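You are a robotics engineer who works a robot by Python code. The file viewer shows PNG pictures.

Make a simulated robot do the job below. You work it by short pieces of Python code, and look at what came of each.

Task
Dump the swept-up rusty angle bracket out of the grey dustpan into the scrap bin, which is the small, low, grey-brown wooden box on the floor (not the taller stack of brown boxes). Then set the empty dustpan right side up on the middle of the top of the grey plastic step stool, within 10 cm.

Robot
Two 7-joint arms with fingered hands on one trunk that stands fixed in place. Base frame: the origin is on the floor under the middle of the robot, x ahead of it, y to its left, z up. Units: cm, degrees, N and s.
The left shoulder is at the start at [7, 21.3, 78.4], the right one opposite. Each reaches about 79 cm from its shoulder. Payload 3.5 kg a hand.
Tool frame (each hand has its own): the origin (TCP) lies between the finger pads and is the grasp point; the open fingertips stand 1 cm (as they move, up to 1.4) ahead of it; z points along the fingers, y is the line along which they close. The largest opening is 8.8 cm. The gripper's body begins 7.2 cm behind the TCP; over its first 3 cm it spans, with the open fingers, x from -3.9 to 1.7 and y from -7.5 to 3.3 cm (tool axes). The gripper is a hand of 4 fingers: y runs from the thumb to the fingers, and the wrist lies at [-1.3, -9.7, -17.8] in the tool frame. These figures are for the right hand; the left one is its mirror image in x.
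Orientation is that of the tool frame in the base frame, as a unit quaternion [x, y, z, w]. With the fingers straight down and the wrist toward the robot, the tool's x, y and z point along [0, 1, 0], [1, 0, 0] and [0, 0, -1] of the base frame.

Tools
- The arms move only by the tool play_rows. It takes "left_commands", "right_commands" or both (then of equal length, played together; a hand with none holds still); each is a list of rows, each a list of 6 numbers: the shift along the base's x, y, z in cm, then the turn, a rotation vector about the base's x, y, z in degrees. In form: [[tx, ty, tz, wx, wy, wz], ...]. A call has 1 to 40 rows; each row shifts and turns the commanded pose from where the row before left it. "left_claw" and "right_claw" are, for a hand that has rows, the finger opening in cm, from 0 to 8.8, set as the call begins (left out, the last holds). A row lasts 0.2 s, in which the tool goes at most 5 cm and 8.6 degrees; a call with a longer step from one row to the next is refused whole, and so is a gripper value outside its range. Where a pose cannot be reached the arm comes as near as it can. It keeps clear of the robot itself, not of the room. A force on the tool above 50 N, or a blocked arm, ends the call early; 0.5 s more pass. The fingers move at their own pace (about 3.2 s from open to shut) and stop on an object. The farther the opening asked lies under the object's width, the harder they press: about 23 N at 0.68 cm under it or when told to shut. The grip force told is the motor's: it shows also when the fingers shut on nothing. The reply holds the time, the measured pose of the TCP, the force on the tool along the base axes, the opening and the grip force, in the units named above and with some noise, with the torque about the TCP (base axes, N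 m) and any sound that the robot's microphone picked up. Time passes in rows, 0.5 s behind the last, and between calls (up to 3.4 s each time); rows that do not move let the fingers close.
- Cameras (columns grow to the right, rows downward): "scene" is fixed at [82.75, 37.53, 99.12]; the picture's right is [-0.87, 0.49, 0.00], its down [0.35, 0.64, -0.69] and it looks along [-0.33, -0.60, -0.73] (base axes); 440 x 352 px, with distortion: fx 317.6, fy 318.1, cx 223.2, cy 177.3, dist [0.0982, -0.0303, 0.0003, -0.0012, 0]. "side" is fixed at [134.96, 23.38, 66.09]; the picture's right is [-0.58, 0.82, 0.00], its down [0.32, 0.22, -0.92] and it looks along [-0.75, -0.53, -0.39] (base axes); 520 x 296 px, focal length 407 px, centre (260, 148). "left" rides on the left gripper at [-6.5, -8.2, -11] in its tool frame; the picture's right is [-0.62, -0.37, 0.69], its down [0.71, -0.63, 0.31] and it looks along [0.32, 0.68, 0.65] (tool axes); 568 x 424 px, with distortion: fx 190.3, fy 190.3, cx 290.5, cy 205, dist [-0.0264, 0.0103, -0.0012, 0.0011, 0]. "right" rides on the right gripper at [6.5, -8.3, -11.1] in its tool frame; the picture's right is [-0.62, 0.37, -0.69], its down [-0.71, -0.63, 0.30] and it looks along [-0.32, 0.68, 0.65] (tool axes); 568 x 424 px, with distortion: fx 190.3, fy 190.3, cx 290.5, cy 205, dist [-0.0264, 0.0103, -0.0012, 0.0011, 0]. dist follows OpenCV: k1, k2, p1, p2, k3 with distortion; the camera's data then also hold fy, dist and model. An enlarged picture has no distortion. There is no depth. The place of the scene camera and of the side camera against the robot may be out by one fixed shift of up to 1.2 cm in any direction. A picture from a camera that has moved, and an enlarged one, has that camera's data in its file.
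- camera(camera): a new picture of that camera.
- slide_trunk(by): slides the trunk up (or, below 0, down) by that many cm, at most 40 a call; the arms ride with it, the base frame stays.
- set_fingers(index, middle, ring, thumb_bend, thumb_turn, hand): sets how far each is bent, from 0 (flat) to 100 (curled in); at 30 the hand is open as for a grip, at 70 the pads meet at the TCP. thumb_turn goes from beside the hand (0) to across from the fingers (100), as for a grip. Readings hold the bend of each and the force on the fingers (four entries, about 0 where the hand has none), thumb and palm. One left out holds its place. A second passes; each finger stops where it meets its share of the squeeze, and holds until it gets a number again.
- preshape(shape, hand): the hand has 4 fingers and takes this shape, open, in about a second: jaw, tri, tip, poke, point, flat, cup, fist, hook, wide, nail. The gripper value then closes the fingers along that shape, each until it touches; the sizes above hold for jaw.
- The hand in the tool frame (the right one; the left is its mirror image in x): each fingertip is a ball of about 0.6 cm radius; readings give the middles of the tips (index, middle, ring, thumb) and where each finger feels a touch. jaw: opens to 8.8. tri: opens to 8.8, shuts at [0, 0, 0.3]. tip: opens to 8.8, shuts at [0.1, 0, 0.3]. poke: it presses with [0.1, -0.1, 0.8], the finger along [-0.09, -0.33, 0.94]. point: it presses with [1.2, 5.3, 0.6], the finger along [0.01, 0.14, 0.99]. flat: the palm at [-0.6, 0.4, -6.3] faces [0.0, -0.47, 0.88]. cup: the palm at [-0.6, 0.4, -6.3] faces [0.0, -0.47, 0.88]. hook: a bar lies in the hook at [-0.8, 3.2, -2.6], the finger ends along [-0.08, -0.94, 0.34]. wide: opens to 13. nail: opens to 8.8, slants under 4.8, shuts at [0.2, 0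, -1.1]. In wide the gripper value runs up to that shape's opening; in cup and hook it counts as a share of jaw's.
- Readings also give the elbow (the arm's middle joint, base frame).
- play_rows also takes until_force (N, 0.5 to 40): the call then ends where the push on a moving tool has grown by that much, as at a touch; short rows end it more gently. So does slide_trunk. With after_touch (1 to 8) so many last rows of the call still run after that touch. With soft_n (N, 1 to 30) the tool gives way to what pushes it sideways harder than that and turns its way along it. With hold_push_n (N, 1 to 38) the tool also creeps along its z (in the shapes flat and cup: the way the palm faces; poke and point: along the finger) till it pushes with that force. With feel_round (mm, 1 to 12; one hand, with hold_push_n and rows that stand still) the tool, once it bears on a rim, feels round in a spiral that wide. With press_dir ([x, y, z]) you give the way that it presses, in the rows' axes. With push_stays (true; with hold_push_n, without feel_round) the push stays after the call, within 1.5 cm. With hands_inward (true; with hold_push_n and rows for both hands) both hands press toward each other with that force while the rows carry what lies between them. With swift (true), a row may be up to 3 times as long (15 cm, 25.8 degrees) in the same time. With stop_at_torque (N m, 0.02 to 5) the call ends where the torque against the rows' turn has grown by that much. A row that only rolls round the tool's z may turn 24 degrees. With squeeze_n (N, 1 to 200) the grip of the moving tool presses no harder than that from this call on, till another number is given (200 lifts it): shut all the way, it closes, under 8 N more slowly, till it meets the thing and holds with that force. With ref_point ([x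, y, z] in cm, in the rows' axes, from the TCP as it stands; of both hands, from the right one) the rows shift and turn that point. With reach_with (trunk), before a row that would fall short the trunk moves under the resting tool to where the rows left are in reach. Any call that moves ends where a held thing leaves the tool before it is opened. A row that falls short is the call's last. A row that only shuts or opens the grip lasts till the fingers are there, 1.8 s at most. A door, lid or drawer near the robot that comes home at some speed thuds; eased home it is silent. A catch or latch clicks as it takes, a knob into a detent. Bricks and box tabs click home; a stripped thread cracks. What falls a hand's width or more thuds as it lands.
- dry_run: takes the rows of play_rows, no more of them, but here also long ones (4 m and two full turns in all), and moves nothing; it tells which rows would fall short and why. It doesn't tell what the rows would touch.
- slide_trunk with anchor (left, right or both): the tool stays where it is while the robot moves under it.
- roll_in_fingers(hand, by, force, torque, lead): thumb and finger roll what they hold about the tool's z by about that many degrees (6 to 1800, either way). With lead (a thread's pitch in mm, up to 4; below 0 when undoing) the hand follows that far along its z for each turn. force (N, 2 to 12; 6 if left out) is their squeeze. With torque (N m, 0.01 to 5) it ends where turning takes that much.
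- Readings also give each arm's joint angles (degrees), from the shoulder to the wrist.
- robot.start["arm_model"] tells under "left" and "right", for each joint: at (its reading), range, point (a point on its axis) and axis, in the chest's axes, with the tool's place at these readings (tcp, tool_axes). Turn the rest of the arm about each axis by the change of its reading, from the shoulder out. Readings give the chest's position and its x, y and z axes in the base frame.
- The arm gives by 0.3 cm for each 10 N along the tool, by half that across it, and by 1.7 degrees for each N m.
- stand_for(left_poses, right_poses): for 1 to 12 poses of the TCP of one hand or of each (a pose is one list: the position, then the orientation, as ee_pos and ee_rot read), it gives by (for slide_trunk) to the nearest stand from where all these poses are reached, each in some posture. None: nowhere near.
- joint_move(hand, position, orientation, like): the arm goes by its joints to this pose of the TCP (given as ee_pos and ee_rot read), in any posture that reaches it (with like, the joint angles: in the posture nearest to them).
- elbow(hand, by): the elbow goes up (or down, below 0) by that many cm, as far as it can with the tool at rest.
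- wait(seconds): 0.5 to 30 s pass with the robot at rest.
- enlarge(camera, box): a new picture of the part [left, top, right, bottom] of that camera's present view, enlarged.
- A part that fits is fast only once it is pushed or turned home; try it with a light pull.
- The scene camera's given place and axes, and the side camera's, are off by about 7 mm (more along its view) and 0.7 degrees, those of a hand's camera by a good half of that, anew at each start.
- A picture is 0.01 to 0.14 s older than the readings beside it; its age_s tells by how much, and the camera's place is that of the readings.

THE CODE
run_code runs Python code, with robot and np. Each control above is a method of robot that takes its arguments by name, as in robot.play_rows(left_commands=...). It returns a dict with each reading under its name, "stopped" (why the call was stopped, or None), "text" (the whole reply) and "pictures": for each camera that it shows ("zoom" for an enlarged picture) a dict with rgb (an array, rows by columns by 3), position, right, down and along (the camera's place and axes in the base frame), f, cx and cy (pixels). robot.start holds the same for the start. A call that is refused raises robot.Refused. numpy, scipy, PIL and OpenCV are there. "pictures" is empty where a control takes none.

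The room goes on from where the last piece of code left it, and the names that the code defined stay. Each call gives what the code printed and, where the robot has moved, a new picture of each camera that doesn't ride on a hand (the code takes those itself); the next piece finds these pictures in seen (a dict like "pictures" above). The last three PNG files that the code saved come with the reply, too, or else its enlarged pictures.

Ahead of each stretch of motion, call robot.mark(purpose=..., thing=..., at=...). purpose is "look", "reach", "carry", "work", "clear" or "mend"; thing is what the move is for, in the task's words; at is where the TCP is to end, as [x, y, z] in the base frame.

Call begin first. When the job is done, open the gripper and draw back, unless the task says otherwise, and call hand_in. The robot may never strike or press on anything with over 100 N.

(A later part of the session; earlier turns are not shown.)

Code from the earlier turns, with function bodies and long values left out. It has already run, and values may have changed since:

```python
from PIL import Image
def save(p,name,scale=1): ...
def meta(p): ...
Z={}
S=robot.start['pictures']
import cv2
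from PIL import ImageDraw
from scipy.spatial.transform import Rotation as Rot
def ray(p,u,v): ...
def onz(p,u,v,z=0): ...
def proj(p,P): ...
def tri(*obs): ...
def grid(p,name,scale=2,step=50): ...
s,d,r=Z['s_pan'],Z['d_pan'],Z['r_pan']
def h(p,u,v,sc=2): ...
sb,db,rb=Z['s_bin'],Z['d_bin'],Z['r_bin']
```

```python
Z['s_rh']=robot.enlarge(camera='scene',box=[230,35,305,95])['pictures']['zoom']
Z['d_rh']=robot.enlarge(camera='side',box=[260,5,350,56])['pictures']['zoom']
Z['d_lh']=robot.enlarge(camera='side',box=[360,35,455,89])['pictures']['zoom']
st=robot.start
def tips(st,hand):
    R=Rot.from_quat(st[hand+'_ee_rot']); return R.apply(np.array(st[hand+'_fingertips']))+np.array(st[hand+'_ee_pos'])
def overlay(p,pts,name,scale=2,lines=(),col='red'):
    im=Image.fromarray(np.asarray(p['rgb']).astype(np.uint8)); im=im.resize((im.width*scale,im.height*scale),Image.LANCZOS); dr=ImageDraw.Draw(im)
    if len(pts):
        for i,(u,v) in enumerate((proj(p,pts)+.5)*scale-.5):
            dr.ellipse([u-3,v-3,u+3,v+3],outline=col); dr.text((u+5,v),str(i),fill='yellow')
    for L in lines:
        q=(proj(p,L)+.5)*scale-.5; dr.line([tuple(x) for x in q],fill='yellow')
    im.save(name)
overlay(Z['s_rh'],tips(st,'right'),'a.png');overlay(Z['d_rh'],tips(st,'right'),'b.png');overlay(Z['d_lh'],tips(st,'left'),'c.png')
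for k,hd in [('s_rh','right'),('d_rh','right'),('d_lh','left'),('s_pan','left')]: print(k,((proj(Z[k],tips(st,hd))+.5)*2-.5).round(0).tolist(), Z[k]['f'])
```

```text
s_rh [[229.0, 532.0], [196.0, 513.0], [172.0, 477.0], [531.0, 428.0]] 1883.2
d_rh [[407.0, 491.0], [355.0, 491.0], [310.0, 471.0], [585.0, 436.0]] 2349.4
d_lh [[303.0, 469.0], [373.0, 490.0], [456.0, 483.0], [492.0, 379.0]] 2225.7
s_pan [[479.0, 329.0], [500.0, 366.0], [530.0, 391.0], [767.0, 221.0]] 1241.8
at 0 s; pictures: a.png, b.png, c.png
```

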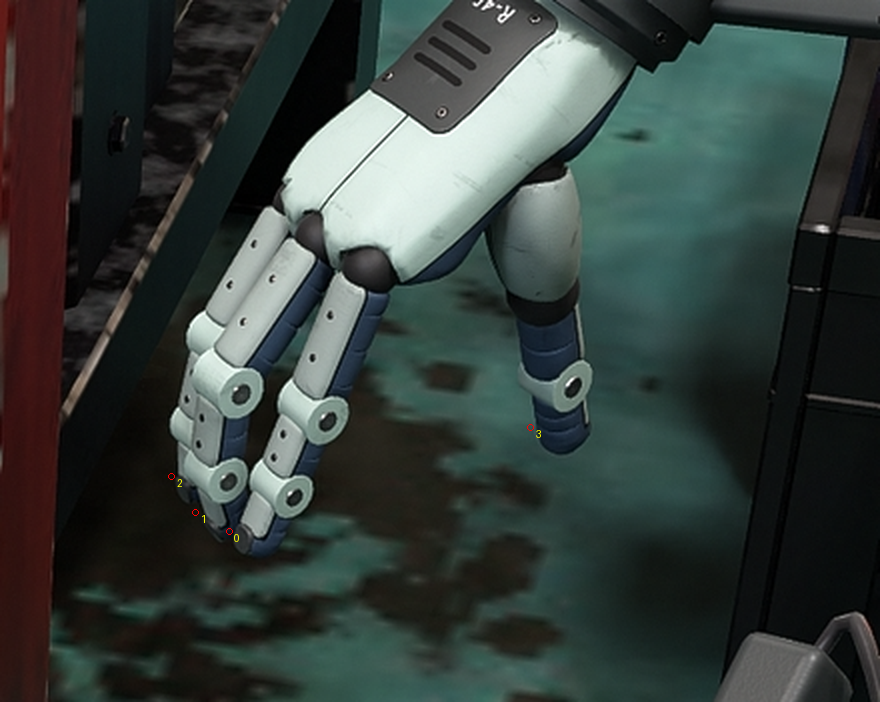

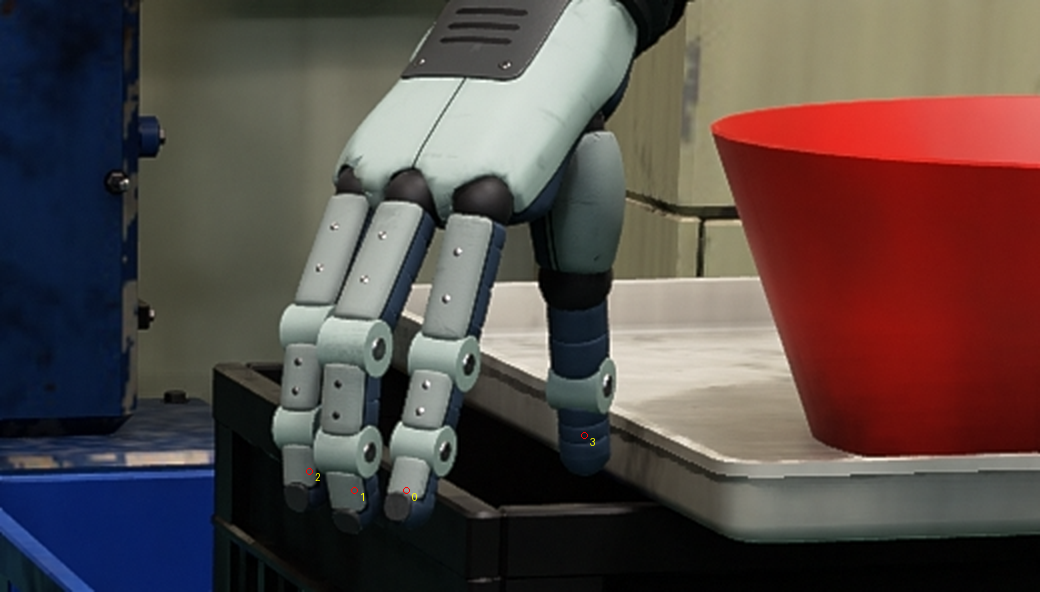

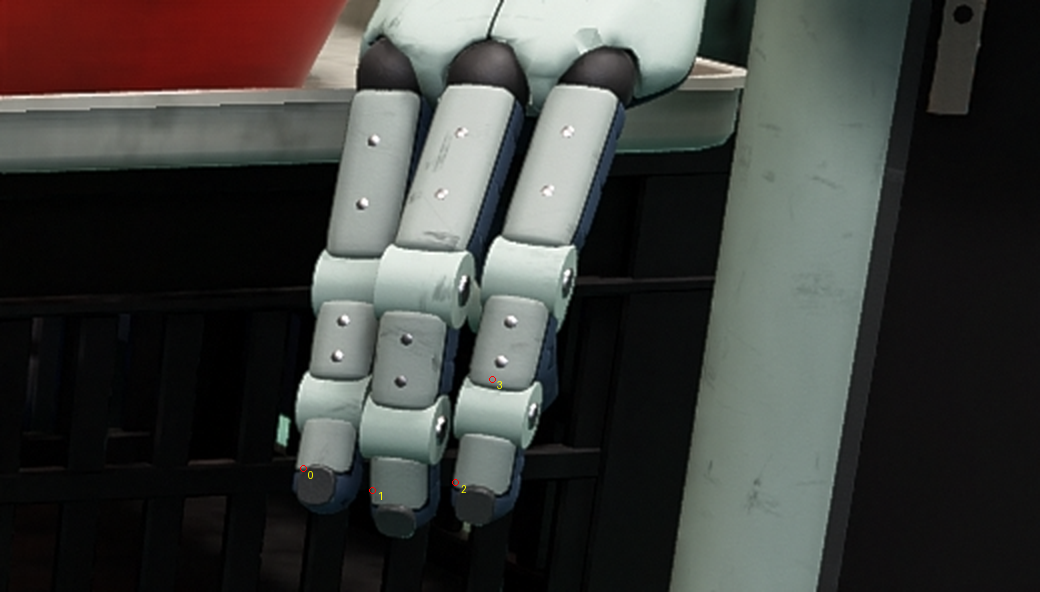

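```python
from scipy.optimize import least_squares
camof=lambda k:{'s':0,'d':1,'r':2,'l':3}[k[0]]
OB={
'hole':[('s_pan',302,74),('d_pan',142,138),('r_pan',927,735)],
'backN':[('d_pan',515,165),('r_pan',481,784)],
'backF':[('s_pan',146,267),('r_pan',964,372)],
'lipN':[('s_pan',711,527),('d_pan',893,433),('r_pan',78,326)],
'lipF':[('s_pan',253,633),('r_pan',686,53),('l_0',1063,405)],
'rampN':[('s_pan',675,458),('d_pan',808,383),('r_pan',168,412)],
'rampF':[('s_pan',236,555),('r_pan',736,120)],
'brTN':[('s_pan',453,338),('d_pan',531,287),('r_pan',592,354)],
'brTF':[('s_pan',398,349),('d_pan',479,309),('r_pan',659,314)],
'brFF':[('s_pan',362,347),('r_pan',694,435)],
'brFN':[('s_pan',415,336),('r_pan',634,479)],
'binTFL':[('s_bin',99,456),('d_bin',299,376)],
'binTFR':[('s_bin',565,456),('d_bin',789,285)],
'binTBL':[('s_bin',151,280),('d_bin',249,261),('r_bin',735,193)],
'binTBR':[('s_bin',575,277),('d_bin',692,189)],
'binBFL':[('s_bin',138,602),('d_bin',330,567)],
'binBFR':[('s_bin',574,601),('d_bin',798,464)],
'post0':[('s_bin',692,544),('r_bin',196,340),('d_bin',881,403)],
'post1':[('s_bin',757,555),('r_bin',122,376),('d_bin',950,398)],
'shelfL':[('s_bin',78,120),('d_bin',127,125),('r_bin',893,268)],
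'shelfR':[('s_bin',633,207),('d_bin',759,91)],
'stN1':[('l_st',496,670),('r_st',307,346)],
'stN2':[('l_st',786,401),('r_st',551,618)],
'stF1':[('l_st',593,741),('r_st',228,489)],
'stF2':[('l_st',857,515),('r_st',454,724)],
}
Z['l_0']=S['left']
floor={'lipN':0.1,'lipF':0.1,'binBFL':0,'binBFR':0,'post0':0,'post1':0,'stF1':0,'stF2':0}
TR,TL=tips(st,'right'),tips(st,'left')
KN=[('s_rh',TR[0],260,533),('s_rh',TR[3],563,429),('d_rh',TR[0],410,502),('d_rh',TR[1],356,510),('d_rh',TR[2],306,490),('d_rh',TR[3],585,451),
('d_lh',TL[0],329,483),('d_lh',TL[1],403,505),('d_lh',TL[2],486,495),('s_pan',TL[2],547,403),('s_pan',TL[3],792,229)]
def adj(p,c):
    q=dict(p);R=Rot.from_rotvec(np.radians(c[3:]))
    q['position']=np.array(p['position'])+c[:3]
    for a in ('right','down','along'): q[a]=R.apply(p[a])
    return q
names=list(OB)
X0=np.array([tri(*[h(Z[k],u,v) for k,u,v in OB[n]])[0] for n in names])
def res(x):
    C=x[:24].reshape(4,6);X=x[24:].reshape(-1,3);out=[]
    ZZ={k:adj(Z[k],C[camof(k)]) for k in Z}
    for n,P in zip(names,X):
        for k,u,v in OB[n]:
            _,uu,vv=h(None,u,v); out+=list((proj(ZZ[k],P)[0]-[uu,vv])/1.0)
        if n in floor: out.append((P[2]-floor[n])/0.1)
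    for k,P,u,v in KN:
        _,uu,vv=h(None,u,v); out+=list((proj(ZZ[k],P)[0]-[uu,vv])/3.5)
    for i in range(4):
        sp,sr=(0.9,0.6) if i<2 else (0.35,0.35)
        out+=list(C[i,:3]/sp)+list(C[i,3:]/sr)
    return np.array(out)
sol=least_squares(res,np.r_[np.zeros(24),X0.ravel()])
C=sol.x[:24].reshape(4,6);PT=dict(zip(names,sol.x[24:].reshape(-1,3)))
print(C.round(2),sol.cost,np.abs(sol.fun).max())
for n in names: print(n,PT[n].round(2))
A={k:adj(Z[k],C[camof(k)]) for k in Z}
# stool pad
cs={'s_st':[(412,65),(163,168),(287,477),(563,338)],'d_st':[(403,76),(147,241),(672,464),(882,238)],'l_st':[(724,170),(462,84),(160,447),(312,612)],'r_st':[(727,552),(842,467),(575,97),(377,113)]}
for i in range(4): print(tri(*[h(A[k],*cs[k][i]) for k in cs]))
print('post2',onz(*h(A['r_bin'],128,549)),onz(*h(A['s_bin'],789,490)))
```

```text
[[ 0.05 -0.48  0.46  0.23 -0.24  0.27]
 [-0.59 -1.09 -0.2  -0.11  0.13 -0.28]
 [-0.13  0.15 -0.    0.09  0.3   0.06]
 [-0.08 -0.28  0.37 -0.25  0.02 -0.22]] 10.601465190228787 1.2079879297835012
hole [ 29.58 -56.26   5.81]
backN [ 20.27 -42.36   4.62]
backF [ 43.87 -47.89   4.62]
lipN [ 25.2  -21.46   0.07]
lipF [ 48.79 -26.96   0.06]
rampN [ 24.53 -25.65   0.74]
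rampF [ 47.51 -31.09   0.79]
brTN [ 33.16 -34.13   6.38]
brTF [ 35.99 -34.86   6.37]
brFF [ 34.72 -40.37   0.62]
brFN [ 31.8  -39.68   0.63]
binTFL [ 65.42 -79.15  12.53]
binTFR [ 39.08 -64.78  12.53]
binTBL [ 56.19 -96.29  12.7 ]
binTBR [ 29.72 -82.24  12.66]
binBFL [ 6.545e+01 -7.890e+01  1.000e-02]
binBFR [ 3.922e+01 -6.470e+01 -1.000e-02]
post0 [ 2.928e+01 -6.590e+01  4.000e-02]
post1 [ 2.585e+01 -6.263e+01  4.000e-02]
shelfL [  56.53 -107.04   20.01]
shelfR [ 27.19 -77.65  20.06]
stN1 [63.62 -4.76 12.1 ]
stN2 [ 63.94 -22.6   11.82]
stF1 [ 6.211e+01 -4.730e+00  3.000e-02]
stF2 [ 6.222e+01 -2.276e+01 -2.000e-02]
(array([ 67.57, -26.02,  22.29]), [0.28, 0.36, 0.28, 0.58])
(array([ 85.27, -26.33,  21.61]), [0.36, 0.34, 0.16, 0.16])
(array([85.05, -1.13, 21.9 ]), [0.2, 0.42, 0.31, 0.33])
(array([67.53, -1.24, 22.19]), [0.09, 0.23, 0.22, 0.29])
post2 [ 19.92210826 -68.06657025   0.        ] [ 20.30148882 -67.80432596   0.        ]
at 0 s; pictures: none, as the robot has not moved
```

```python
Rr=Rot.from_quat(st['right_ee_rot']);Pr=np.array(st['right_ee_pos'])
for n,a,b in [('MCP idx',(368,272),(484,205)),('MCP mid',(320,235),(408,196)),('PIP pin',(327,421),(469,362)),('DIP pin',(294,497),(446,452)),('PIP pin mid',(240,393),(378,349)),('DIP pin mid',(229,482),(370,453)),('tip',(260,533),(410,502)),('thIP',(573,387),(608,384)),('thMCP',(543,297),(575,283)),('thbase',(537,185),(593,145)),('thtip',(563,429),(585,451))]:
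    X,e=tri(h(A['s_rh'],*a),h(A['d_rh'],*b)); print(n,Rr.inv().apply(X-Pr).round(2),e)
def enl(cam,box,key,sc=2):
    p=robot.enlarge(camera=cam,box=[int(b) for b in box])['pictures']['zoom']
    Z[key]=p
    A[key]=adj(p,C[{'scene':0,'side':1,'right':2,'left':3}[cam]])
    save(p,key+'.png',sc); return A[key]
enl('side',[238,152,298,188],'d_h');enl('right',[185,262,255,320],'r_h');enl('scene',[205,135,260,178],'s_h')
print(A['d_h']['f'],A['r_h']['f'],A['s_h']['f'])
```

```text
MCP idx [ 1.02  2.6  -6.69] [0.04, 0.04]
MCP mid [-1.05  2.69 -6.79] [0.05, 0.05]
PIP pin [ 1.39  3.72 -3.13] [0.03, 0.03]
DIP pin [ 1.19  4.41 -1.06] [0.0, 0.0]
PIP pin mid [-0.29  5.3  -3.5 ] [0.01, 0.01]
DIP pin mid [-0.34  5.44 -1.03] [0.02, 0.02]
tip [0.55 4.96 0.13] [0.01, 0.01]
thIP [ 0.89 -4.51 -1.68] [0.03, 0.03]
thMCP [ 0.35 -3.53 -4.24] [0.06, 0.06]
thbase [ 1.28 -2.25 -7.83] [0.05, 0.05]
thtip [-0.03 -5.13  0.16] [0.01, 0.01]
3343.4 1340.5 2543.2
at 0 s; pictures: d_h.png, r_h.png, s_h.png
```

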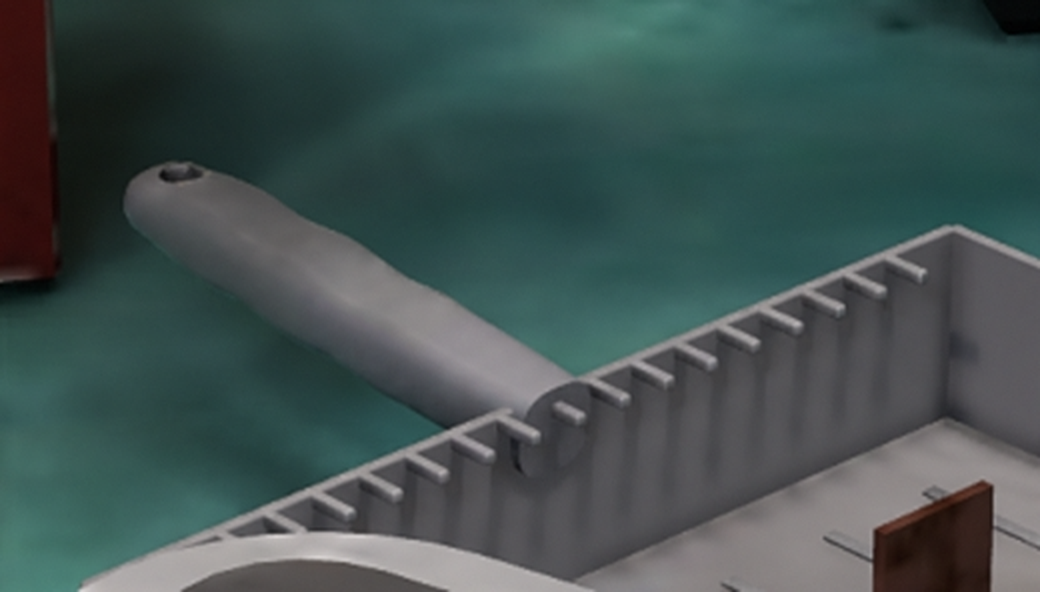

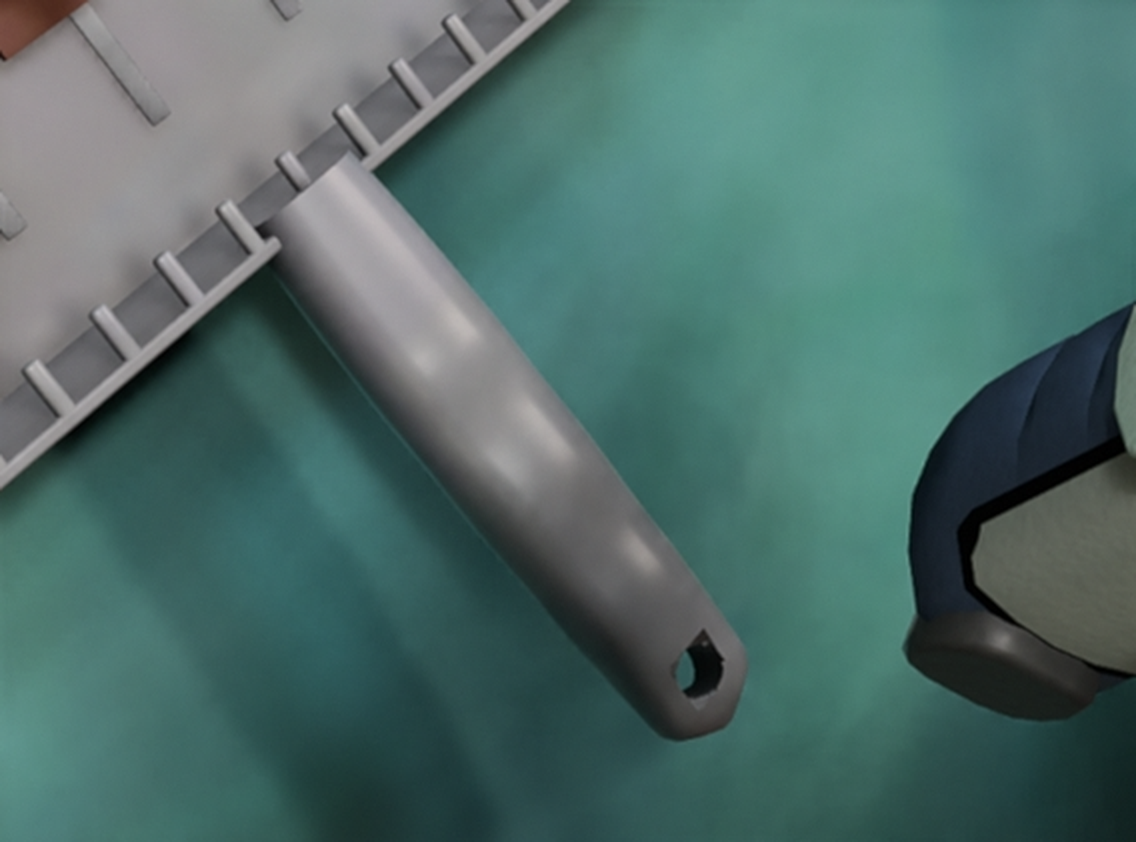

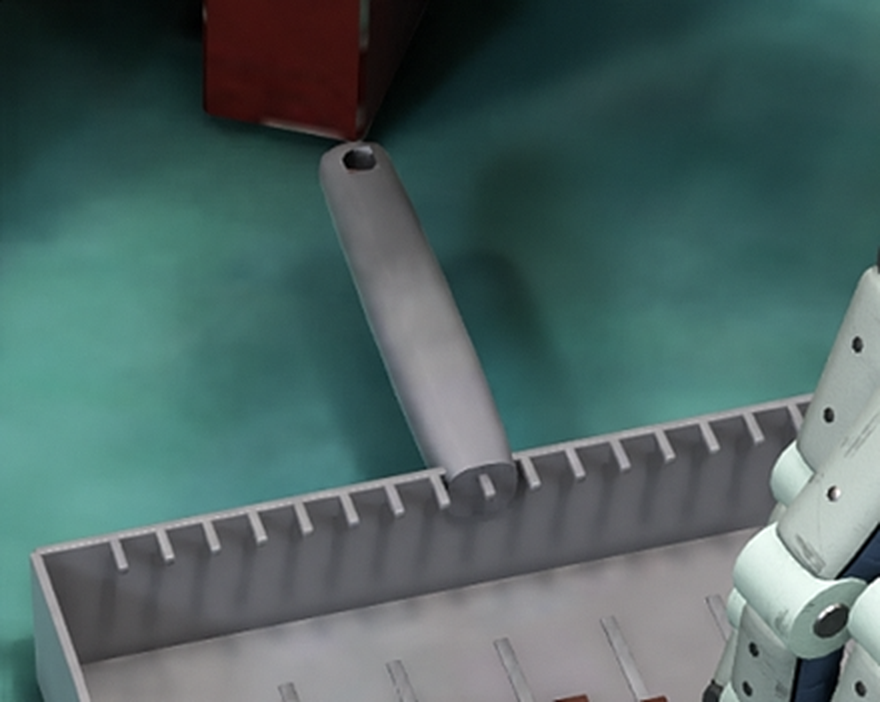

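```python
print('root c',tri(h(A['s_h'],481,492),h(A['d_h'],554,429)))
print('root top',tri(h(A['s_h'],482,463),h(A['d_h'],556,387),h(A['r_h'],322,179)))
print('end c',tri(h(A['s_h'],357,175),h(A['d_h'],178,203),h(A['r_h'],683,672)))
print('hole top',tri(h(A['s_h'],359,158),h(A['d_h'],181,172),h(A['r_h'],699,668)))
fw=(PT['lipN']+PT['lipF']-PT['backN']-PT['backF']);fw[2]=0;fw/=np.linalg.norm(fw);print(fw,np.degrees(np.arctan2(fw[1],fw[0])))
a0=tri(h(A['s_h'],481,492),h(A['d_h'],554,429))[0]; a1=tri(h(A['s_h'],357,175),h(A['d_h'],178,203),h(A['r_h'],683,672))[0]
ax=(a1-a0)/np.linalg.norm(a1-a0)
def sil(k,u,v):
    o,dd=ray(*h(A[k],u,v)); n=np.cross(ax,dd);n/=np.linalg.norm(n)
    t=np.linalg.lstsq(np.c_[ax,-dd,n],o-a0,rcond=None)[0]; return round(t[0],1),round(t[2],2)
for k,L in {'r_h':[(285,285),(400,205),(420,455),(540,375),(560,628),(660,530)],'d_h':[(520,352),(430,420),(440,295),(330,355),(340,235),(230,295),(260,190)],'s_h':[(420,450),(502,430),(380,350),(462,325),(340,240),(418,215)]}.items(): print(k,[sil(k,*q) for q in L])
print(ax,np.degrees(np.arcsin(ax[2])))
SA={k:adj(S[k],C[i]) for i,k in enumerate(['scene','side','right','left'])}
post=[(29.3,-65.9),(25.85,-62.6),(20.1,-68),(23.5,-71.3)]
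lines=[[[x,y,z] for z in np.linspace(0,80,9)] for x,y in post+[(27.2,-77.65),(56.5,-107)]]
th=np.linspace(-2,1.5,40)
lines+=[np.c_[R_*np.cos(th)-8,R_*np.sin(th),np.full(40,z_)] for R_,z_ in[(34,5),(32,22)]]
overlay(SA['scene'],[],'a.png',3,lines);overlay(SA['side'],[],'b.png',3,lines);overlay(SA['right'],[],'c.png',2,[l[:7] for l in lines[:6]])
```

```text
root c (array([ 32.21, -44.75,   4.04]), [0.01, 0.01])
root top (array([ 32.25, -44.74,   5.08]), [0.05, 0.07, 0.06])
end c (array([ 29.46, -56.34,   5.04]), [0.07, 0.03, 0.04])
hole top (array([ 29.5 , -56.2 ,   5.82]), [0.04, 0.02, 0.03])
[0.22919007 0.97338169 0.        ] 76.75060751094024
r_h [(np.float64(1.3), np.float64(-1.12)), (np.float64(1.5), np.float64(1.12)), (np.float64(5.4), np.float64(-1.14)), (np.float64(5.7), np.float64(1.18)), (np.float64(9.6), np.float64(-1.13)), (np.float64(9.6), np.float64(1.13))]
d_h [(np.float64(1.8), np.float64(-1.0)), (np.float64(2.9), np.float64(1.16)), (np.float64(4.4), np.float64(-1.16)), (np.float64(6.1), np.float64(1.1)), (np.float64(7.5), np.float64(-1.17)), (np.float64(9.3), np.float64(1.12)), (np.float64(10.1), np.float64(-1.13))]
s_h [(np.float64(2.1), np.float64(1.11)), (np.float64(1.7), np.float64(-1.13)), (np.float64(5.8), np.float64(1.15)), (np.float64(5.6), np.float64(-1.18)), (np.float64(10.0), np.float64(1.1)), (np.float64(9.8), np.float64(-1.17))]
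[-0.23005457 -0.96957544  0.08365621] 4.798755972497919
at 0 s; pictures: a.png, b.png, c.png
```

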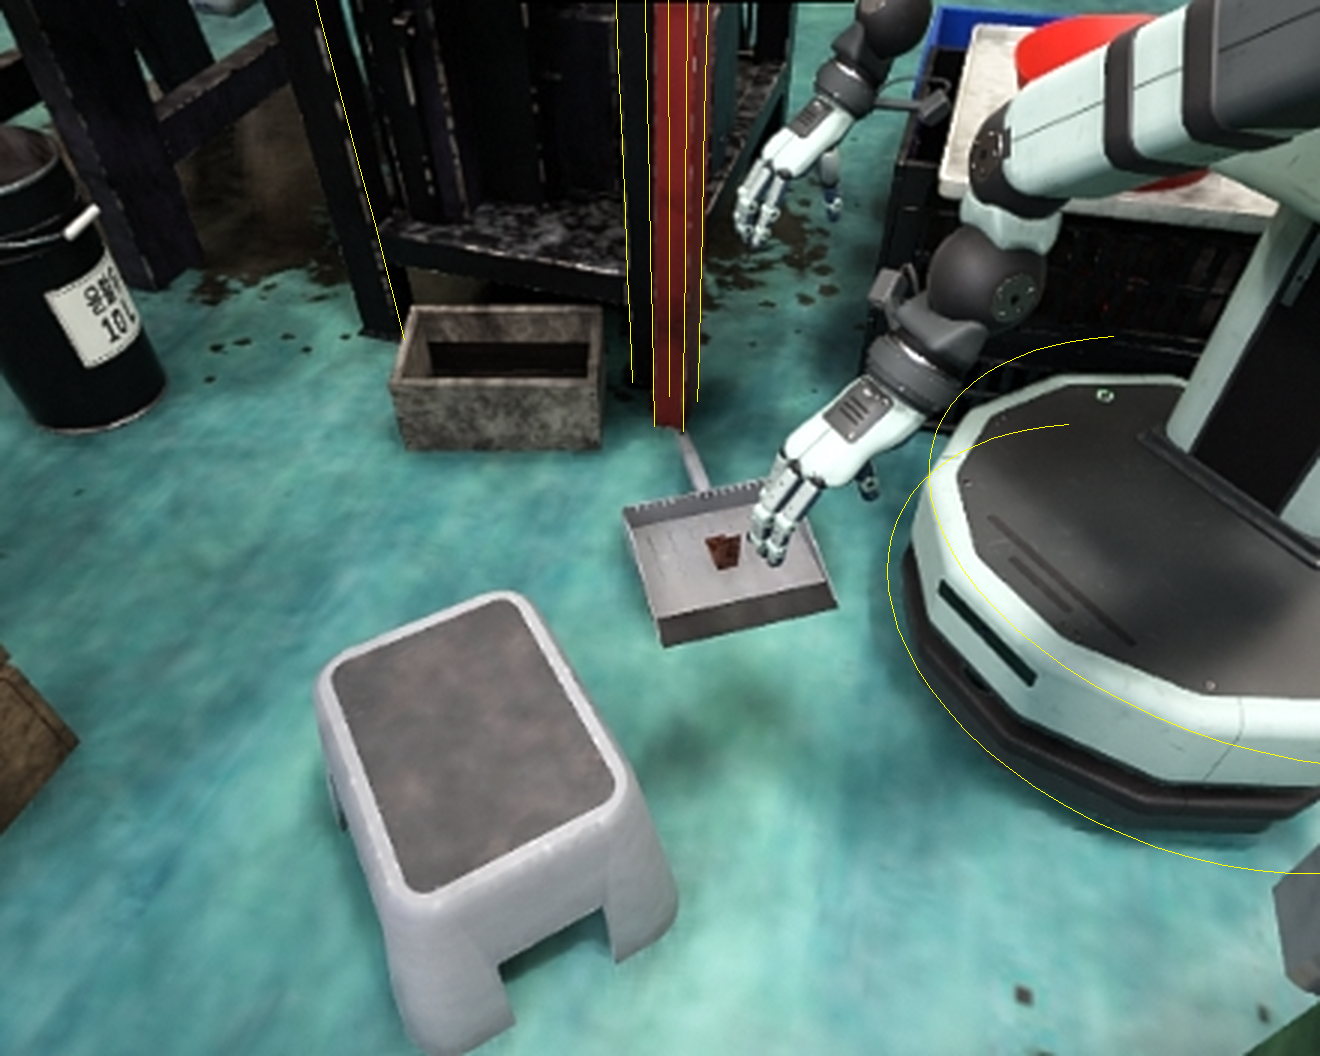

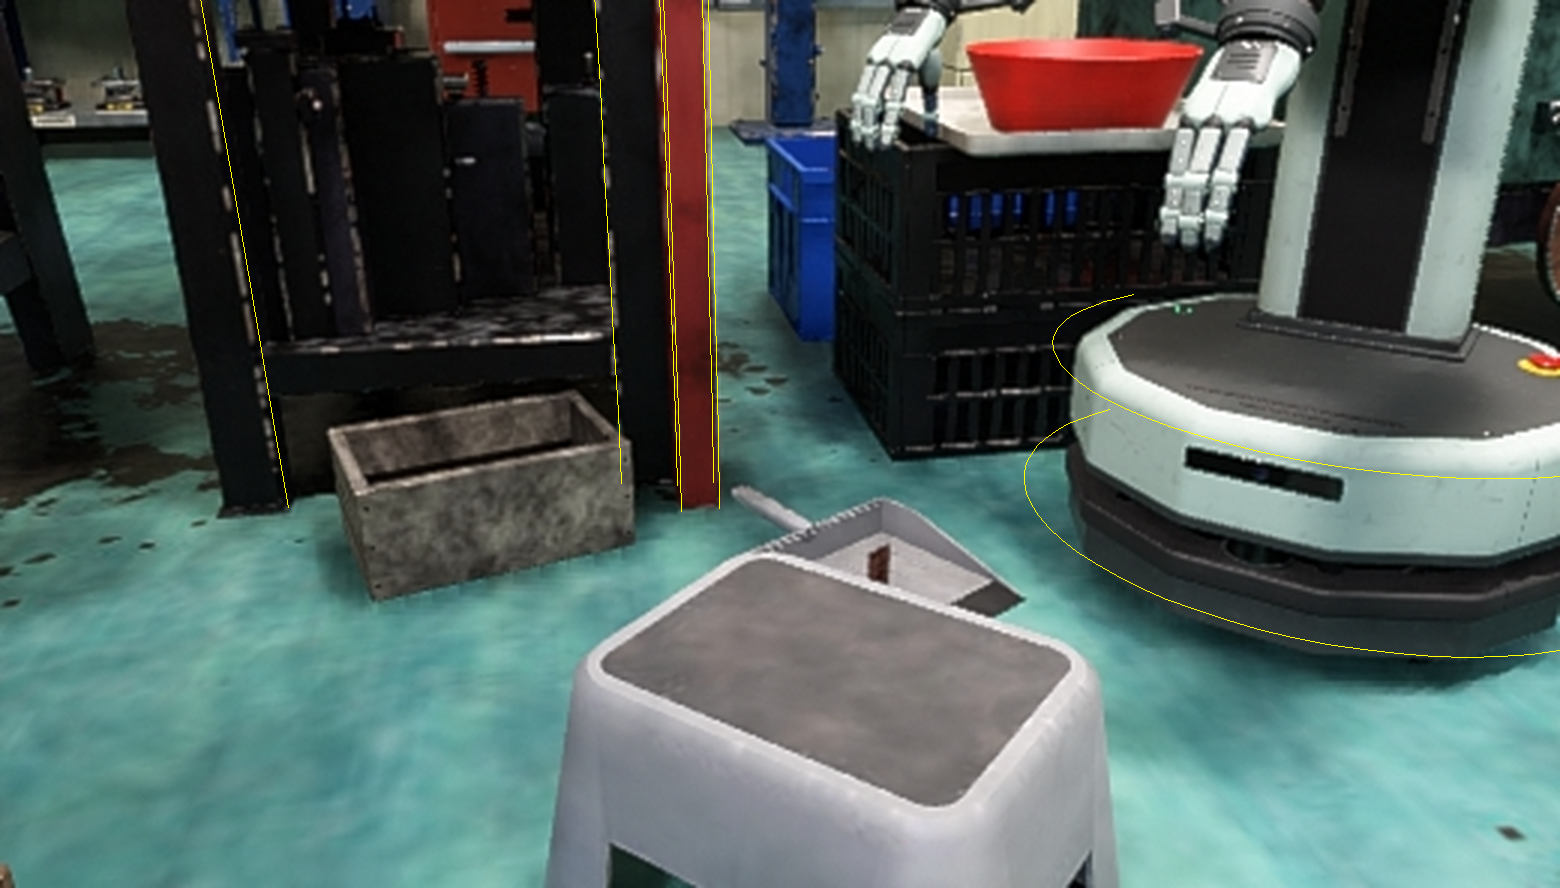

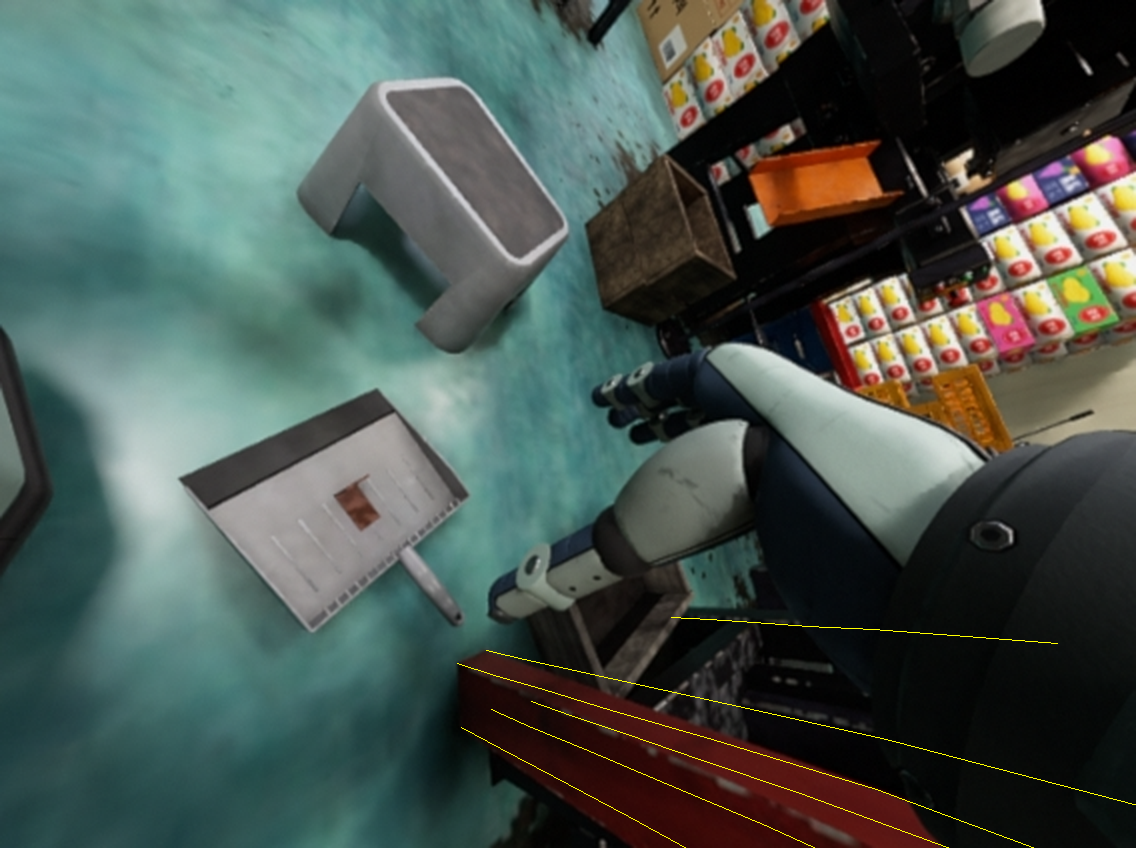

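```python
AM=st['arm_model']['right']
q0=np.array(AM['at']);JP=np.array(AM['point']);JA=np.array(AM['axis']);JA/=np.linalg.norm(JA,axis=1)[:,None];RNG=np.array(AM['range'])
T0=np.array(AM['tcp']);R0=np.array(AM['tool_axes']).T
def fk(q,chest):
    R=np.eye(3);t=np.zeros(3);pts=[]
    for i in range(7):
        pts.append(R@JP[i]+t)
        Ri=Rot.from_rotvec(JA[i]*np.radians(q[i]-q0[i])).as_matrix()
        t=t+R@(JP[i]-Ri@JP[i]);R=R@Ri
    return R@T0+t+chest,R@R0,np.array(pts)+chest
from scipy.optimize import minimize
o=minimize(lambda q:-np.linalg.norm(fk(q,np.zeros(3))[2][5]-JP[1]),[90,30,0,20,0,0,0],bounds=RNG);print('max wrist reach',-o.fun,o.x.round(0))
def ik(P,R,qi,chest,w=0.01):
    def r(q):
        p,Rm,_=fk(q,chest)
        return np.r_[p-P,np.degrees(Rot.from_matrix(Rm@R.T).as_rotvec())*0.5,w*(q-qi)]
    s=least_squares(r,np.clip(qi,RNG[:,0]+.1,RNG[:,1]-.1),bounds=(RNG[:,0],RNG[:,1]))
    return s.x,np.linalg.norm(s.fun[:6])
sc,sd=SA['scene'],SA['side']
print('crate corner floor',onz(*h(sd,895,460,3)),onz(*h(sd,1070,448,3)),onz(*h(sd,835,370,3)))
print('tray corner',tri(h(sc,945,195,3),h(sd,975,150,3)),'crate top',tri(h(sc,895,190,3),h(sd,905,150,3)))
print('items on shelf',[onz(*h(A['s_bin'],*q),z=20).round(1) for q in [(150,92),(222,97),(280,86),(320,45),(455,63),(470,12),(615,25)]])
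enl('side',[130,0,290,130],'d_rack');enl('right',[330,280,568,424],'r_rack');enl('scene',[270,0,440,160],'s_cr')
print(robot.dry_run(right_commands=[[4,-11,-15,0,0,0]])['text'])
```

```text
max wrist reach 59.20505302262275 [170.  -4.   1.  11.   0.   0.   0.]
crate corner floor [  0.12603612 -52.26415824   0.        ] [-17.49608418 -34.32948413   0.        ] [-26.78972516 -79.11361517   0.        ]
tray corner (array([  2.37, -41.84,  42.74]), [0.15, 0.15]) crate top (array([  4.65, -49.02,  41.69]), [1.18, 1.18])
items on shelf [array([  50.8, -108.2,   20. ]), array([  46.5, -105. ,   20. ]), array([  42.3, -104.4,   20. ]), array([  37.5, -108.7,   20. ]), array([  29.8, -101.3,   20. ]), array([  25.7, -107.9,   20. ]), array([  16.9, -100.7,   20. ])]
every row is in reach
right fingertips at the last pose, as now bent (base frame): [[36.1, -47.5, 32.6], [36.2, -48.9, 32.5], [36.2, -50.3, 32.8], [26.2, -48.0, 32.7]]
at 0 s; pictures: scene, side, d_rack.png, r_rack.png, s_cr.png
```

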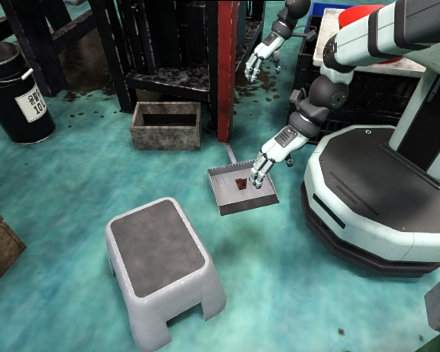

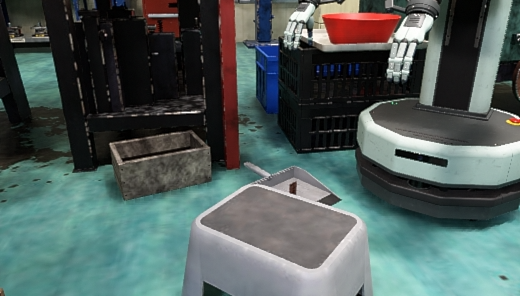

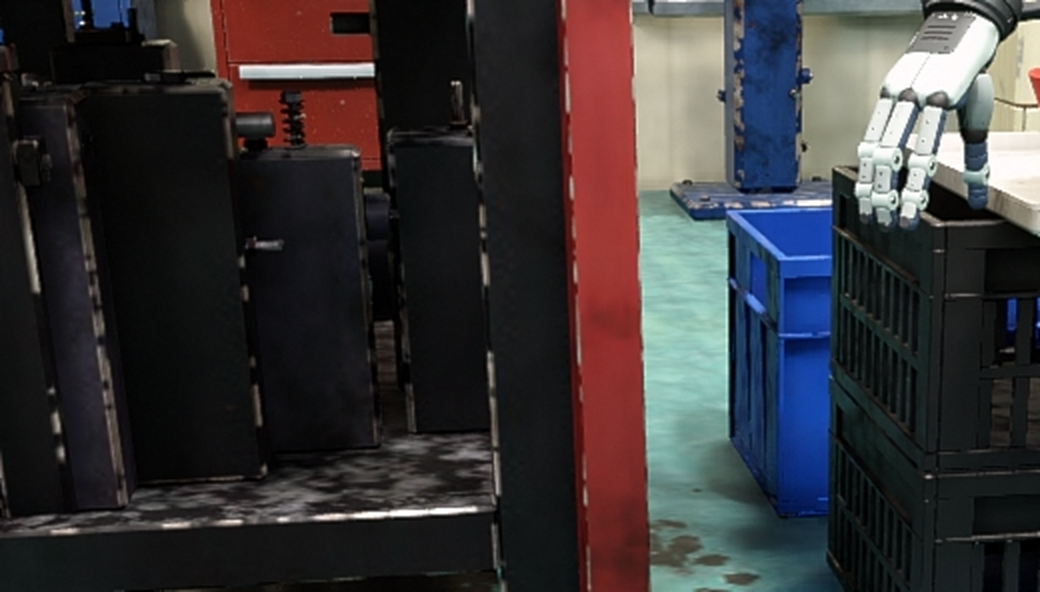

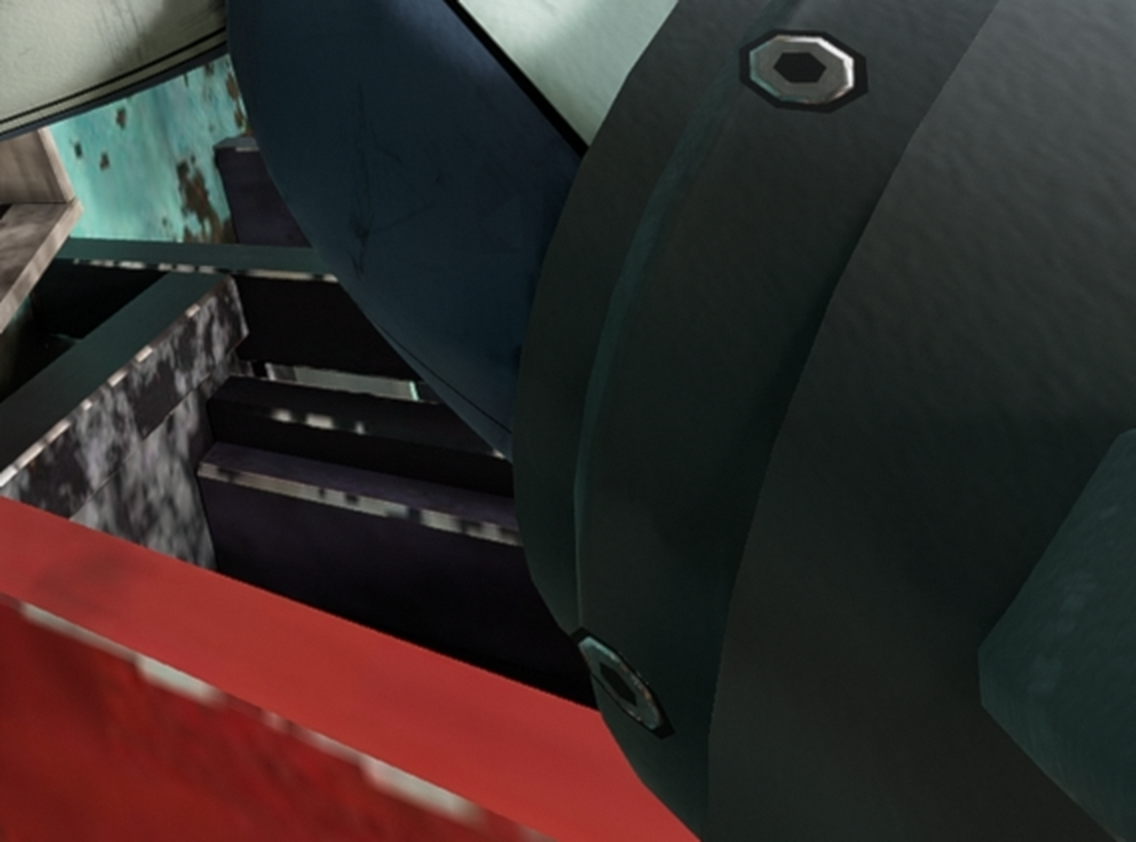

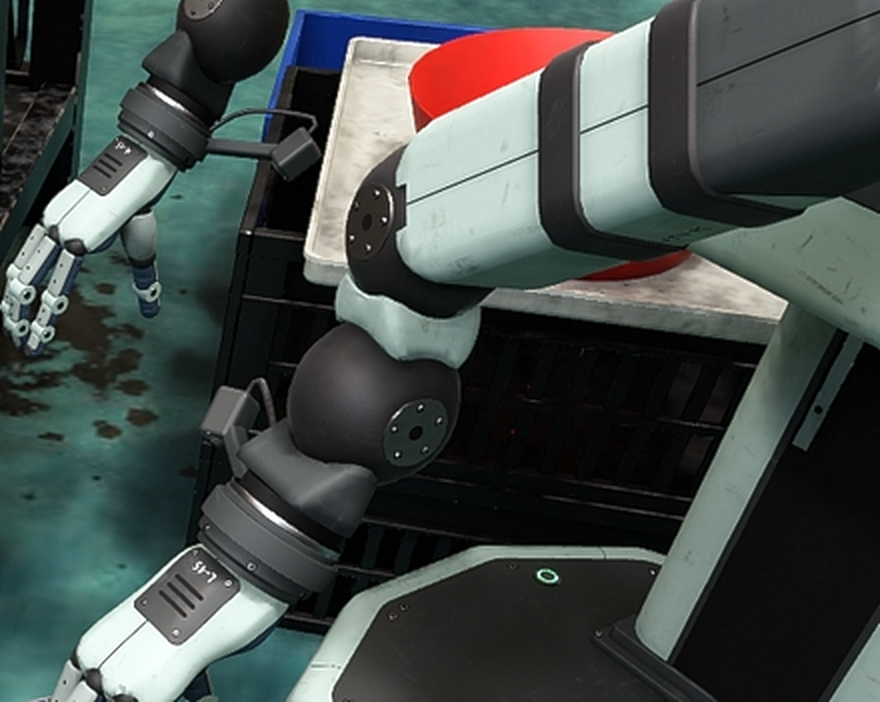

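```python
enl('side',[268,0,398,74],'d_tr');enl('scene',[288,0,408,96],'s_tr')
```

```text
at 0 s; pictures: d_tr.png, s_tr.png
```

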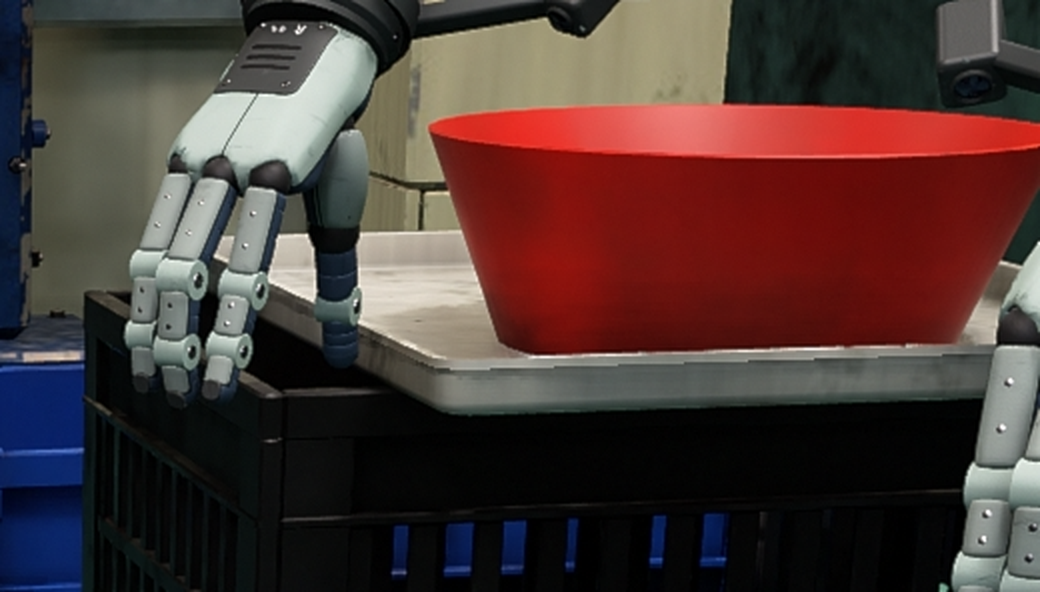

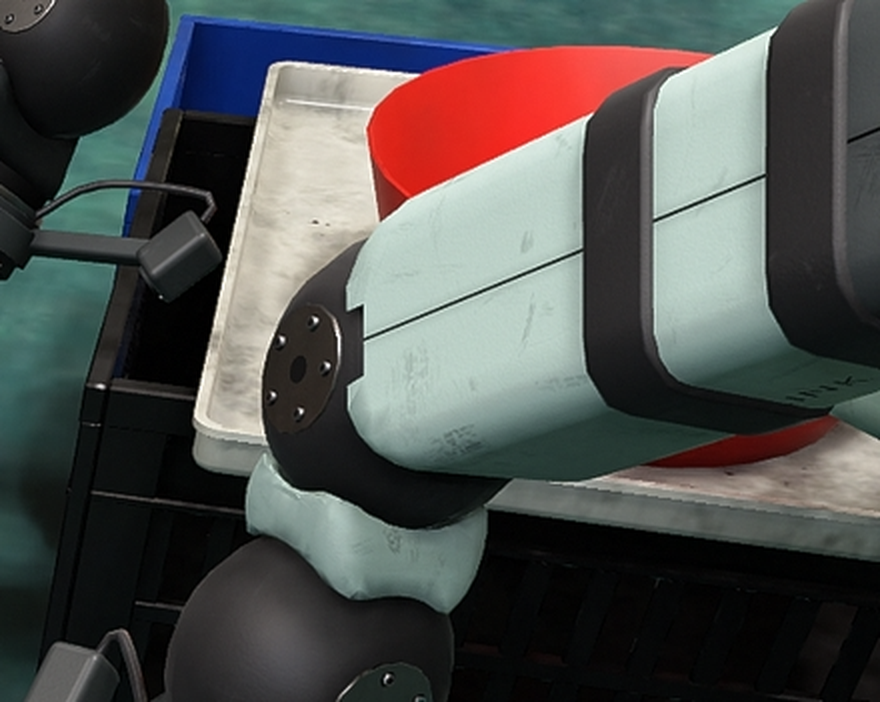

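```python
print('tray corner top',tri(h(A['s_tr'],204,431),h(A['d_tr'],440,367)),'bottom',tri(h(A['s_tr'],205,467),h(A['d_tr'],443,413)))
print('crate top corner',tri(h(A['s_tr'],84,388),h(A['d_tr'],262,399)),'rear',tri(h(A['s_tr'],165,111),h(A['d_tr'],85,293)))
print('tray edge',onz(*h(A['s_tr'],870,520),z=44),onz(*h(A['d_tr'],990,357),z=44))
up=np.array([0,0,1.]);lf=np.cross(up,fw)
PSI0=np.degrees(np.arctan2(fw[1],fw[0]))
Rp0=np.c_[fw,lf,up]; Lp0=(PT['lipN']+PT['lipF'])/2; Lp0[2]=0   # pan frame at the lip's middle
def Rx(a): return Rot.from_euler('x',a,degrees=True).as_matrix()
def Ry(a): return Rot.from_euler('y',a,degrees=True).as_matrix()
def Rz(a): return Rot.from_euler('z',a,degrees=True).as_matrix()
def grasp(lam=45,gam=25,z0=-0.9,back=3.4):
    G=a0+back*ax
    hx=-ax; hy=-lf-(-lf@hx)*hx; hy/=np.linalg.norm(hy); hz=np.cross(hx,hy)
    H=np.c_[hx,hy,hz]@Rx(-gam)
    R=H@Ry(lam)
    return G-R@np.array([0,0,z0]),R,H
Pg,Rg,Hg=grasp()
print(Pg,Rg.round(2),'wrist',Pg+Rg@[-1.3,-9.7,-17.8],'cam',Pg+Rg@[6.5,-8.3,-11.1],'handle dir in tool',Rg.T@-ax)
def setrel(P,R):
    global relP,relR
    relP=Rp0.T@(P-Lp0);relR=Rp0.T@R
setrel(Pg,Rg)
def panR(psi,th,roll=0): return Rz(psi)@Ry(th)@Rx(-roll)  # roll>0: left side down
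def tool(L,Rp): return np.array(L)+Rp@relP,Rp@relR
BC=np.mean([PT[k] for k in('binTFL','binTFR','binTBL','binTBR')],0);BU=PT['binTFL']+PT['binTBL']-PT['binTFR']-PT['binTBR'];BU[2]=0;BU/=np.linalg.norm(BU);BV=np.cross(up,BU)
def binp(u,v,z): p=BC+u*BU+v*BV; p[2]=z; return p
print(BC,BU,np.degrees(np.arctan2(BU[1],BU[0])))
def pose7(P,R): return list(map(float,P))+list(map(float,Rot.from_matrix(R).as_quat()))
for gam in (15,25,35):
    P_,R_,_=grasp(45,gam);setrel(P_,R_)
    for psi,th,u,v in[(-29,60,-2,2),(-35,60,-1,2.5),(-40,55,0,3),(-45,45,2,3),(-55,30,4,3),(-65,15,4,3)]:
        P,R=tool(binp(u,v,15.5),panR(psi,th));W=P+R@[-1.3,-9.7,-17.8]
        print(gam,psi,th,W.round(1),round(np.hypot(*(W[:2]-[7,-21.4])),1),robot.stand_for(right_poses=[pose7(P,R),pose7(P_,R_)])['text'][:100])
```

```text
tray corner top (array([  2.04, -42.73,  43.93]), [0.19, 0.19]) bottom (array([  1.37, -42.8 ,  41.85]), [0.17, 0.17])
crate top corner (array([  1.42, -52.09,  41.74]), [0.0, 0.0]) rear (array([-25.57, -78.81,  41.64]), [0.06, 0.06])
tray edge [-18.7816994 -21.0641932  44.       ] [-14.92299811 -24.07104253  44.        ]
[ 31.82484965 -47.53857692   3.69648221] [[-0.12  0.89  0.44]
 [ 0.81 -0.17  0.56]
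 [ 0.58  0.42 -0.7 ]] wrist [ 15.49059712 -56.9384269   11.27639084] cam [ 18.78893541 -47.10876751  11.71085704] handle dir in tool [7.07106781e-01 2.76908891e-17 7.07106781e-01]
[ 47.60384157 -80.61620548  12.60350467] [ 0.88061112 -0.47383969  0.        ] -28.283829102267376
15 -29 60 [ 46.9 -64.   54. ] 58.4 by: None
15 -35 60 [ 49.5 -64.2  54. ] 60.3 by: None
15 -40 55 [ 49.3 -62.2  53.2] 58.8 by: None
15 -45 45 [ 47.9 -58.8  50.9] 55.4 by: -30.0
15 -55 30 [ 48.2 -52.4  45.5] 51.6 by: -30.0
15 -65 15 [ 50.1 -45.8  38. ] 49.6 by: -30.0
25 -29 60 [ 45.8 -62.   53. ] 56.1 by: None
25 -35 60 [ 48.5 -62.   53. ] 58.1 by: None
25 -40 55 [ 48.6 -60.1  52.1] 56.8 by: None
25 -45 45 [ 47.5 -56.7  49.5] 53.7 by: -30.0
25 -55 30 [ 48.5 -50.7  43.7] 50.8 by: -30.0
25 -65 15 [ 50.9 -44.6  35.9] 49.7 by: -30.0
35 -29 60 [ 44.2 -60.2  52. ] 53.8 by: -30.0
35 -35 60 [ 47.2 -60.1  52. ] 55.8 by: -30.0
35 -40 55 [ 47.5 -58.1  50.9] 54.6 by: -30.0
35 -45 45 [ 46.8 -54.8  47.9] 51.9 by: -30.0
35 -55 30 [ 48.4 -49.1  41.7] 49.8 by: -30.0
35 -65 15 [ 51.3 -43.5  33.6] 49.6 by: -30.0
at 0 s; pictures: scene, side
```

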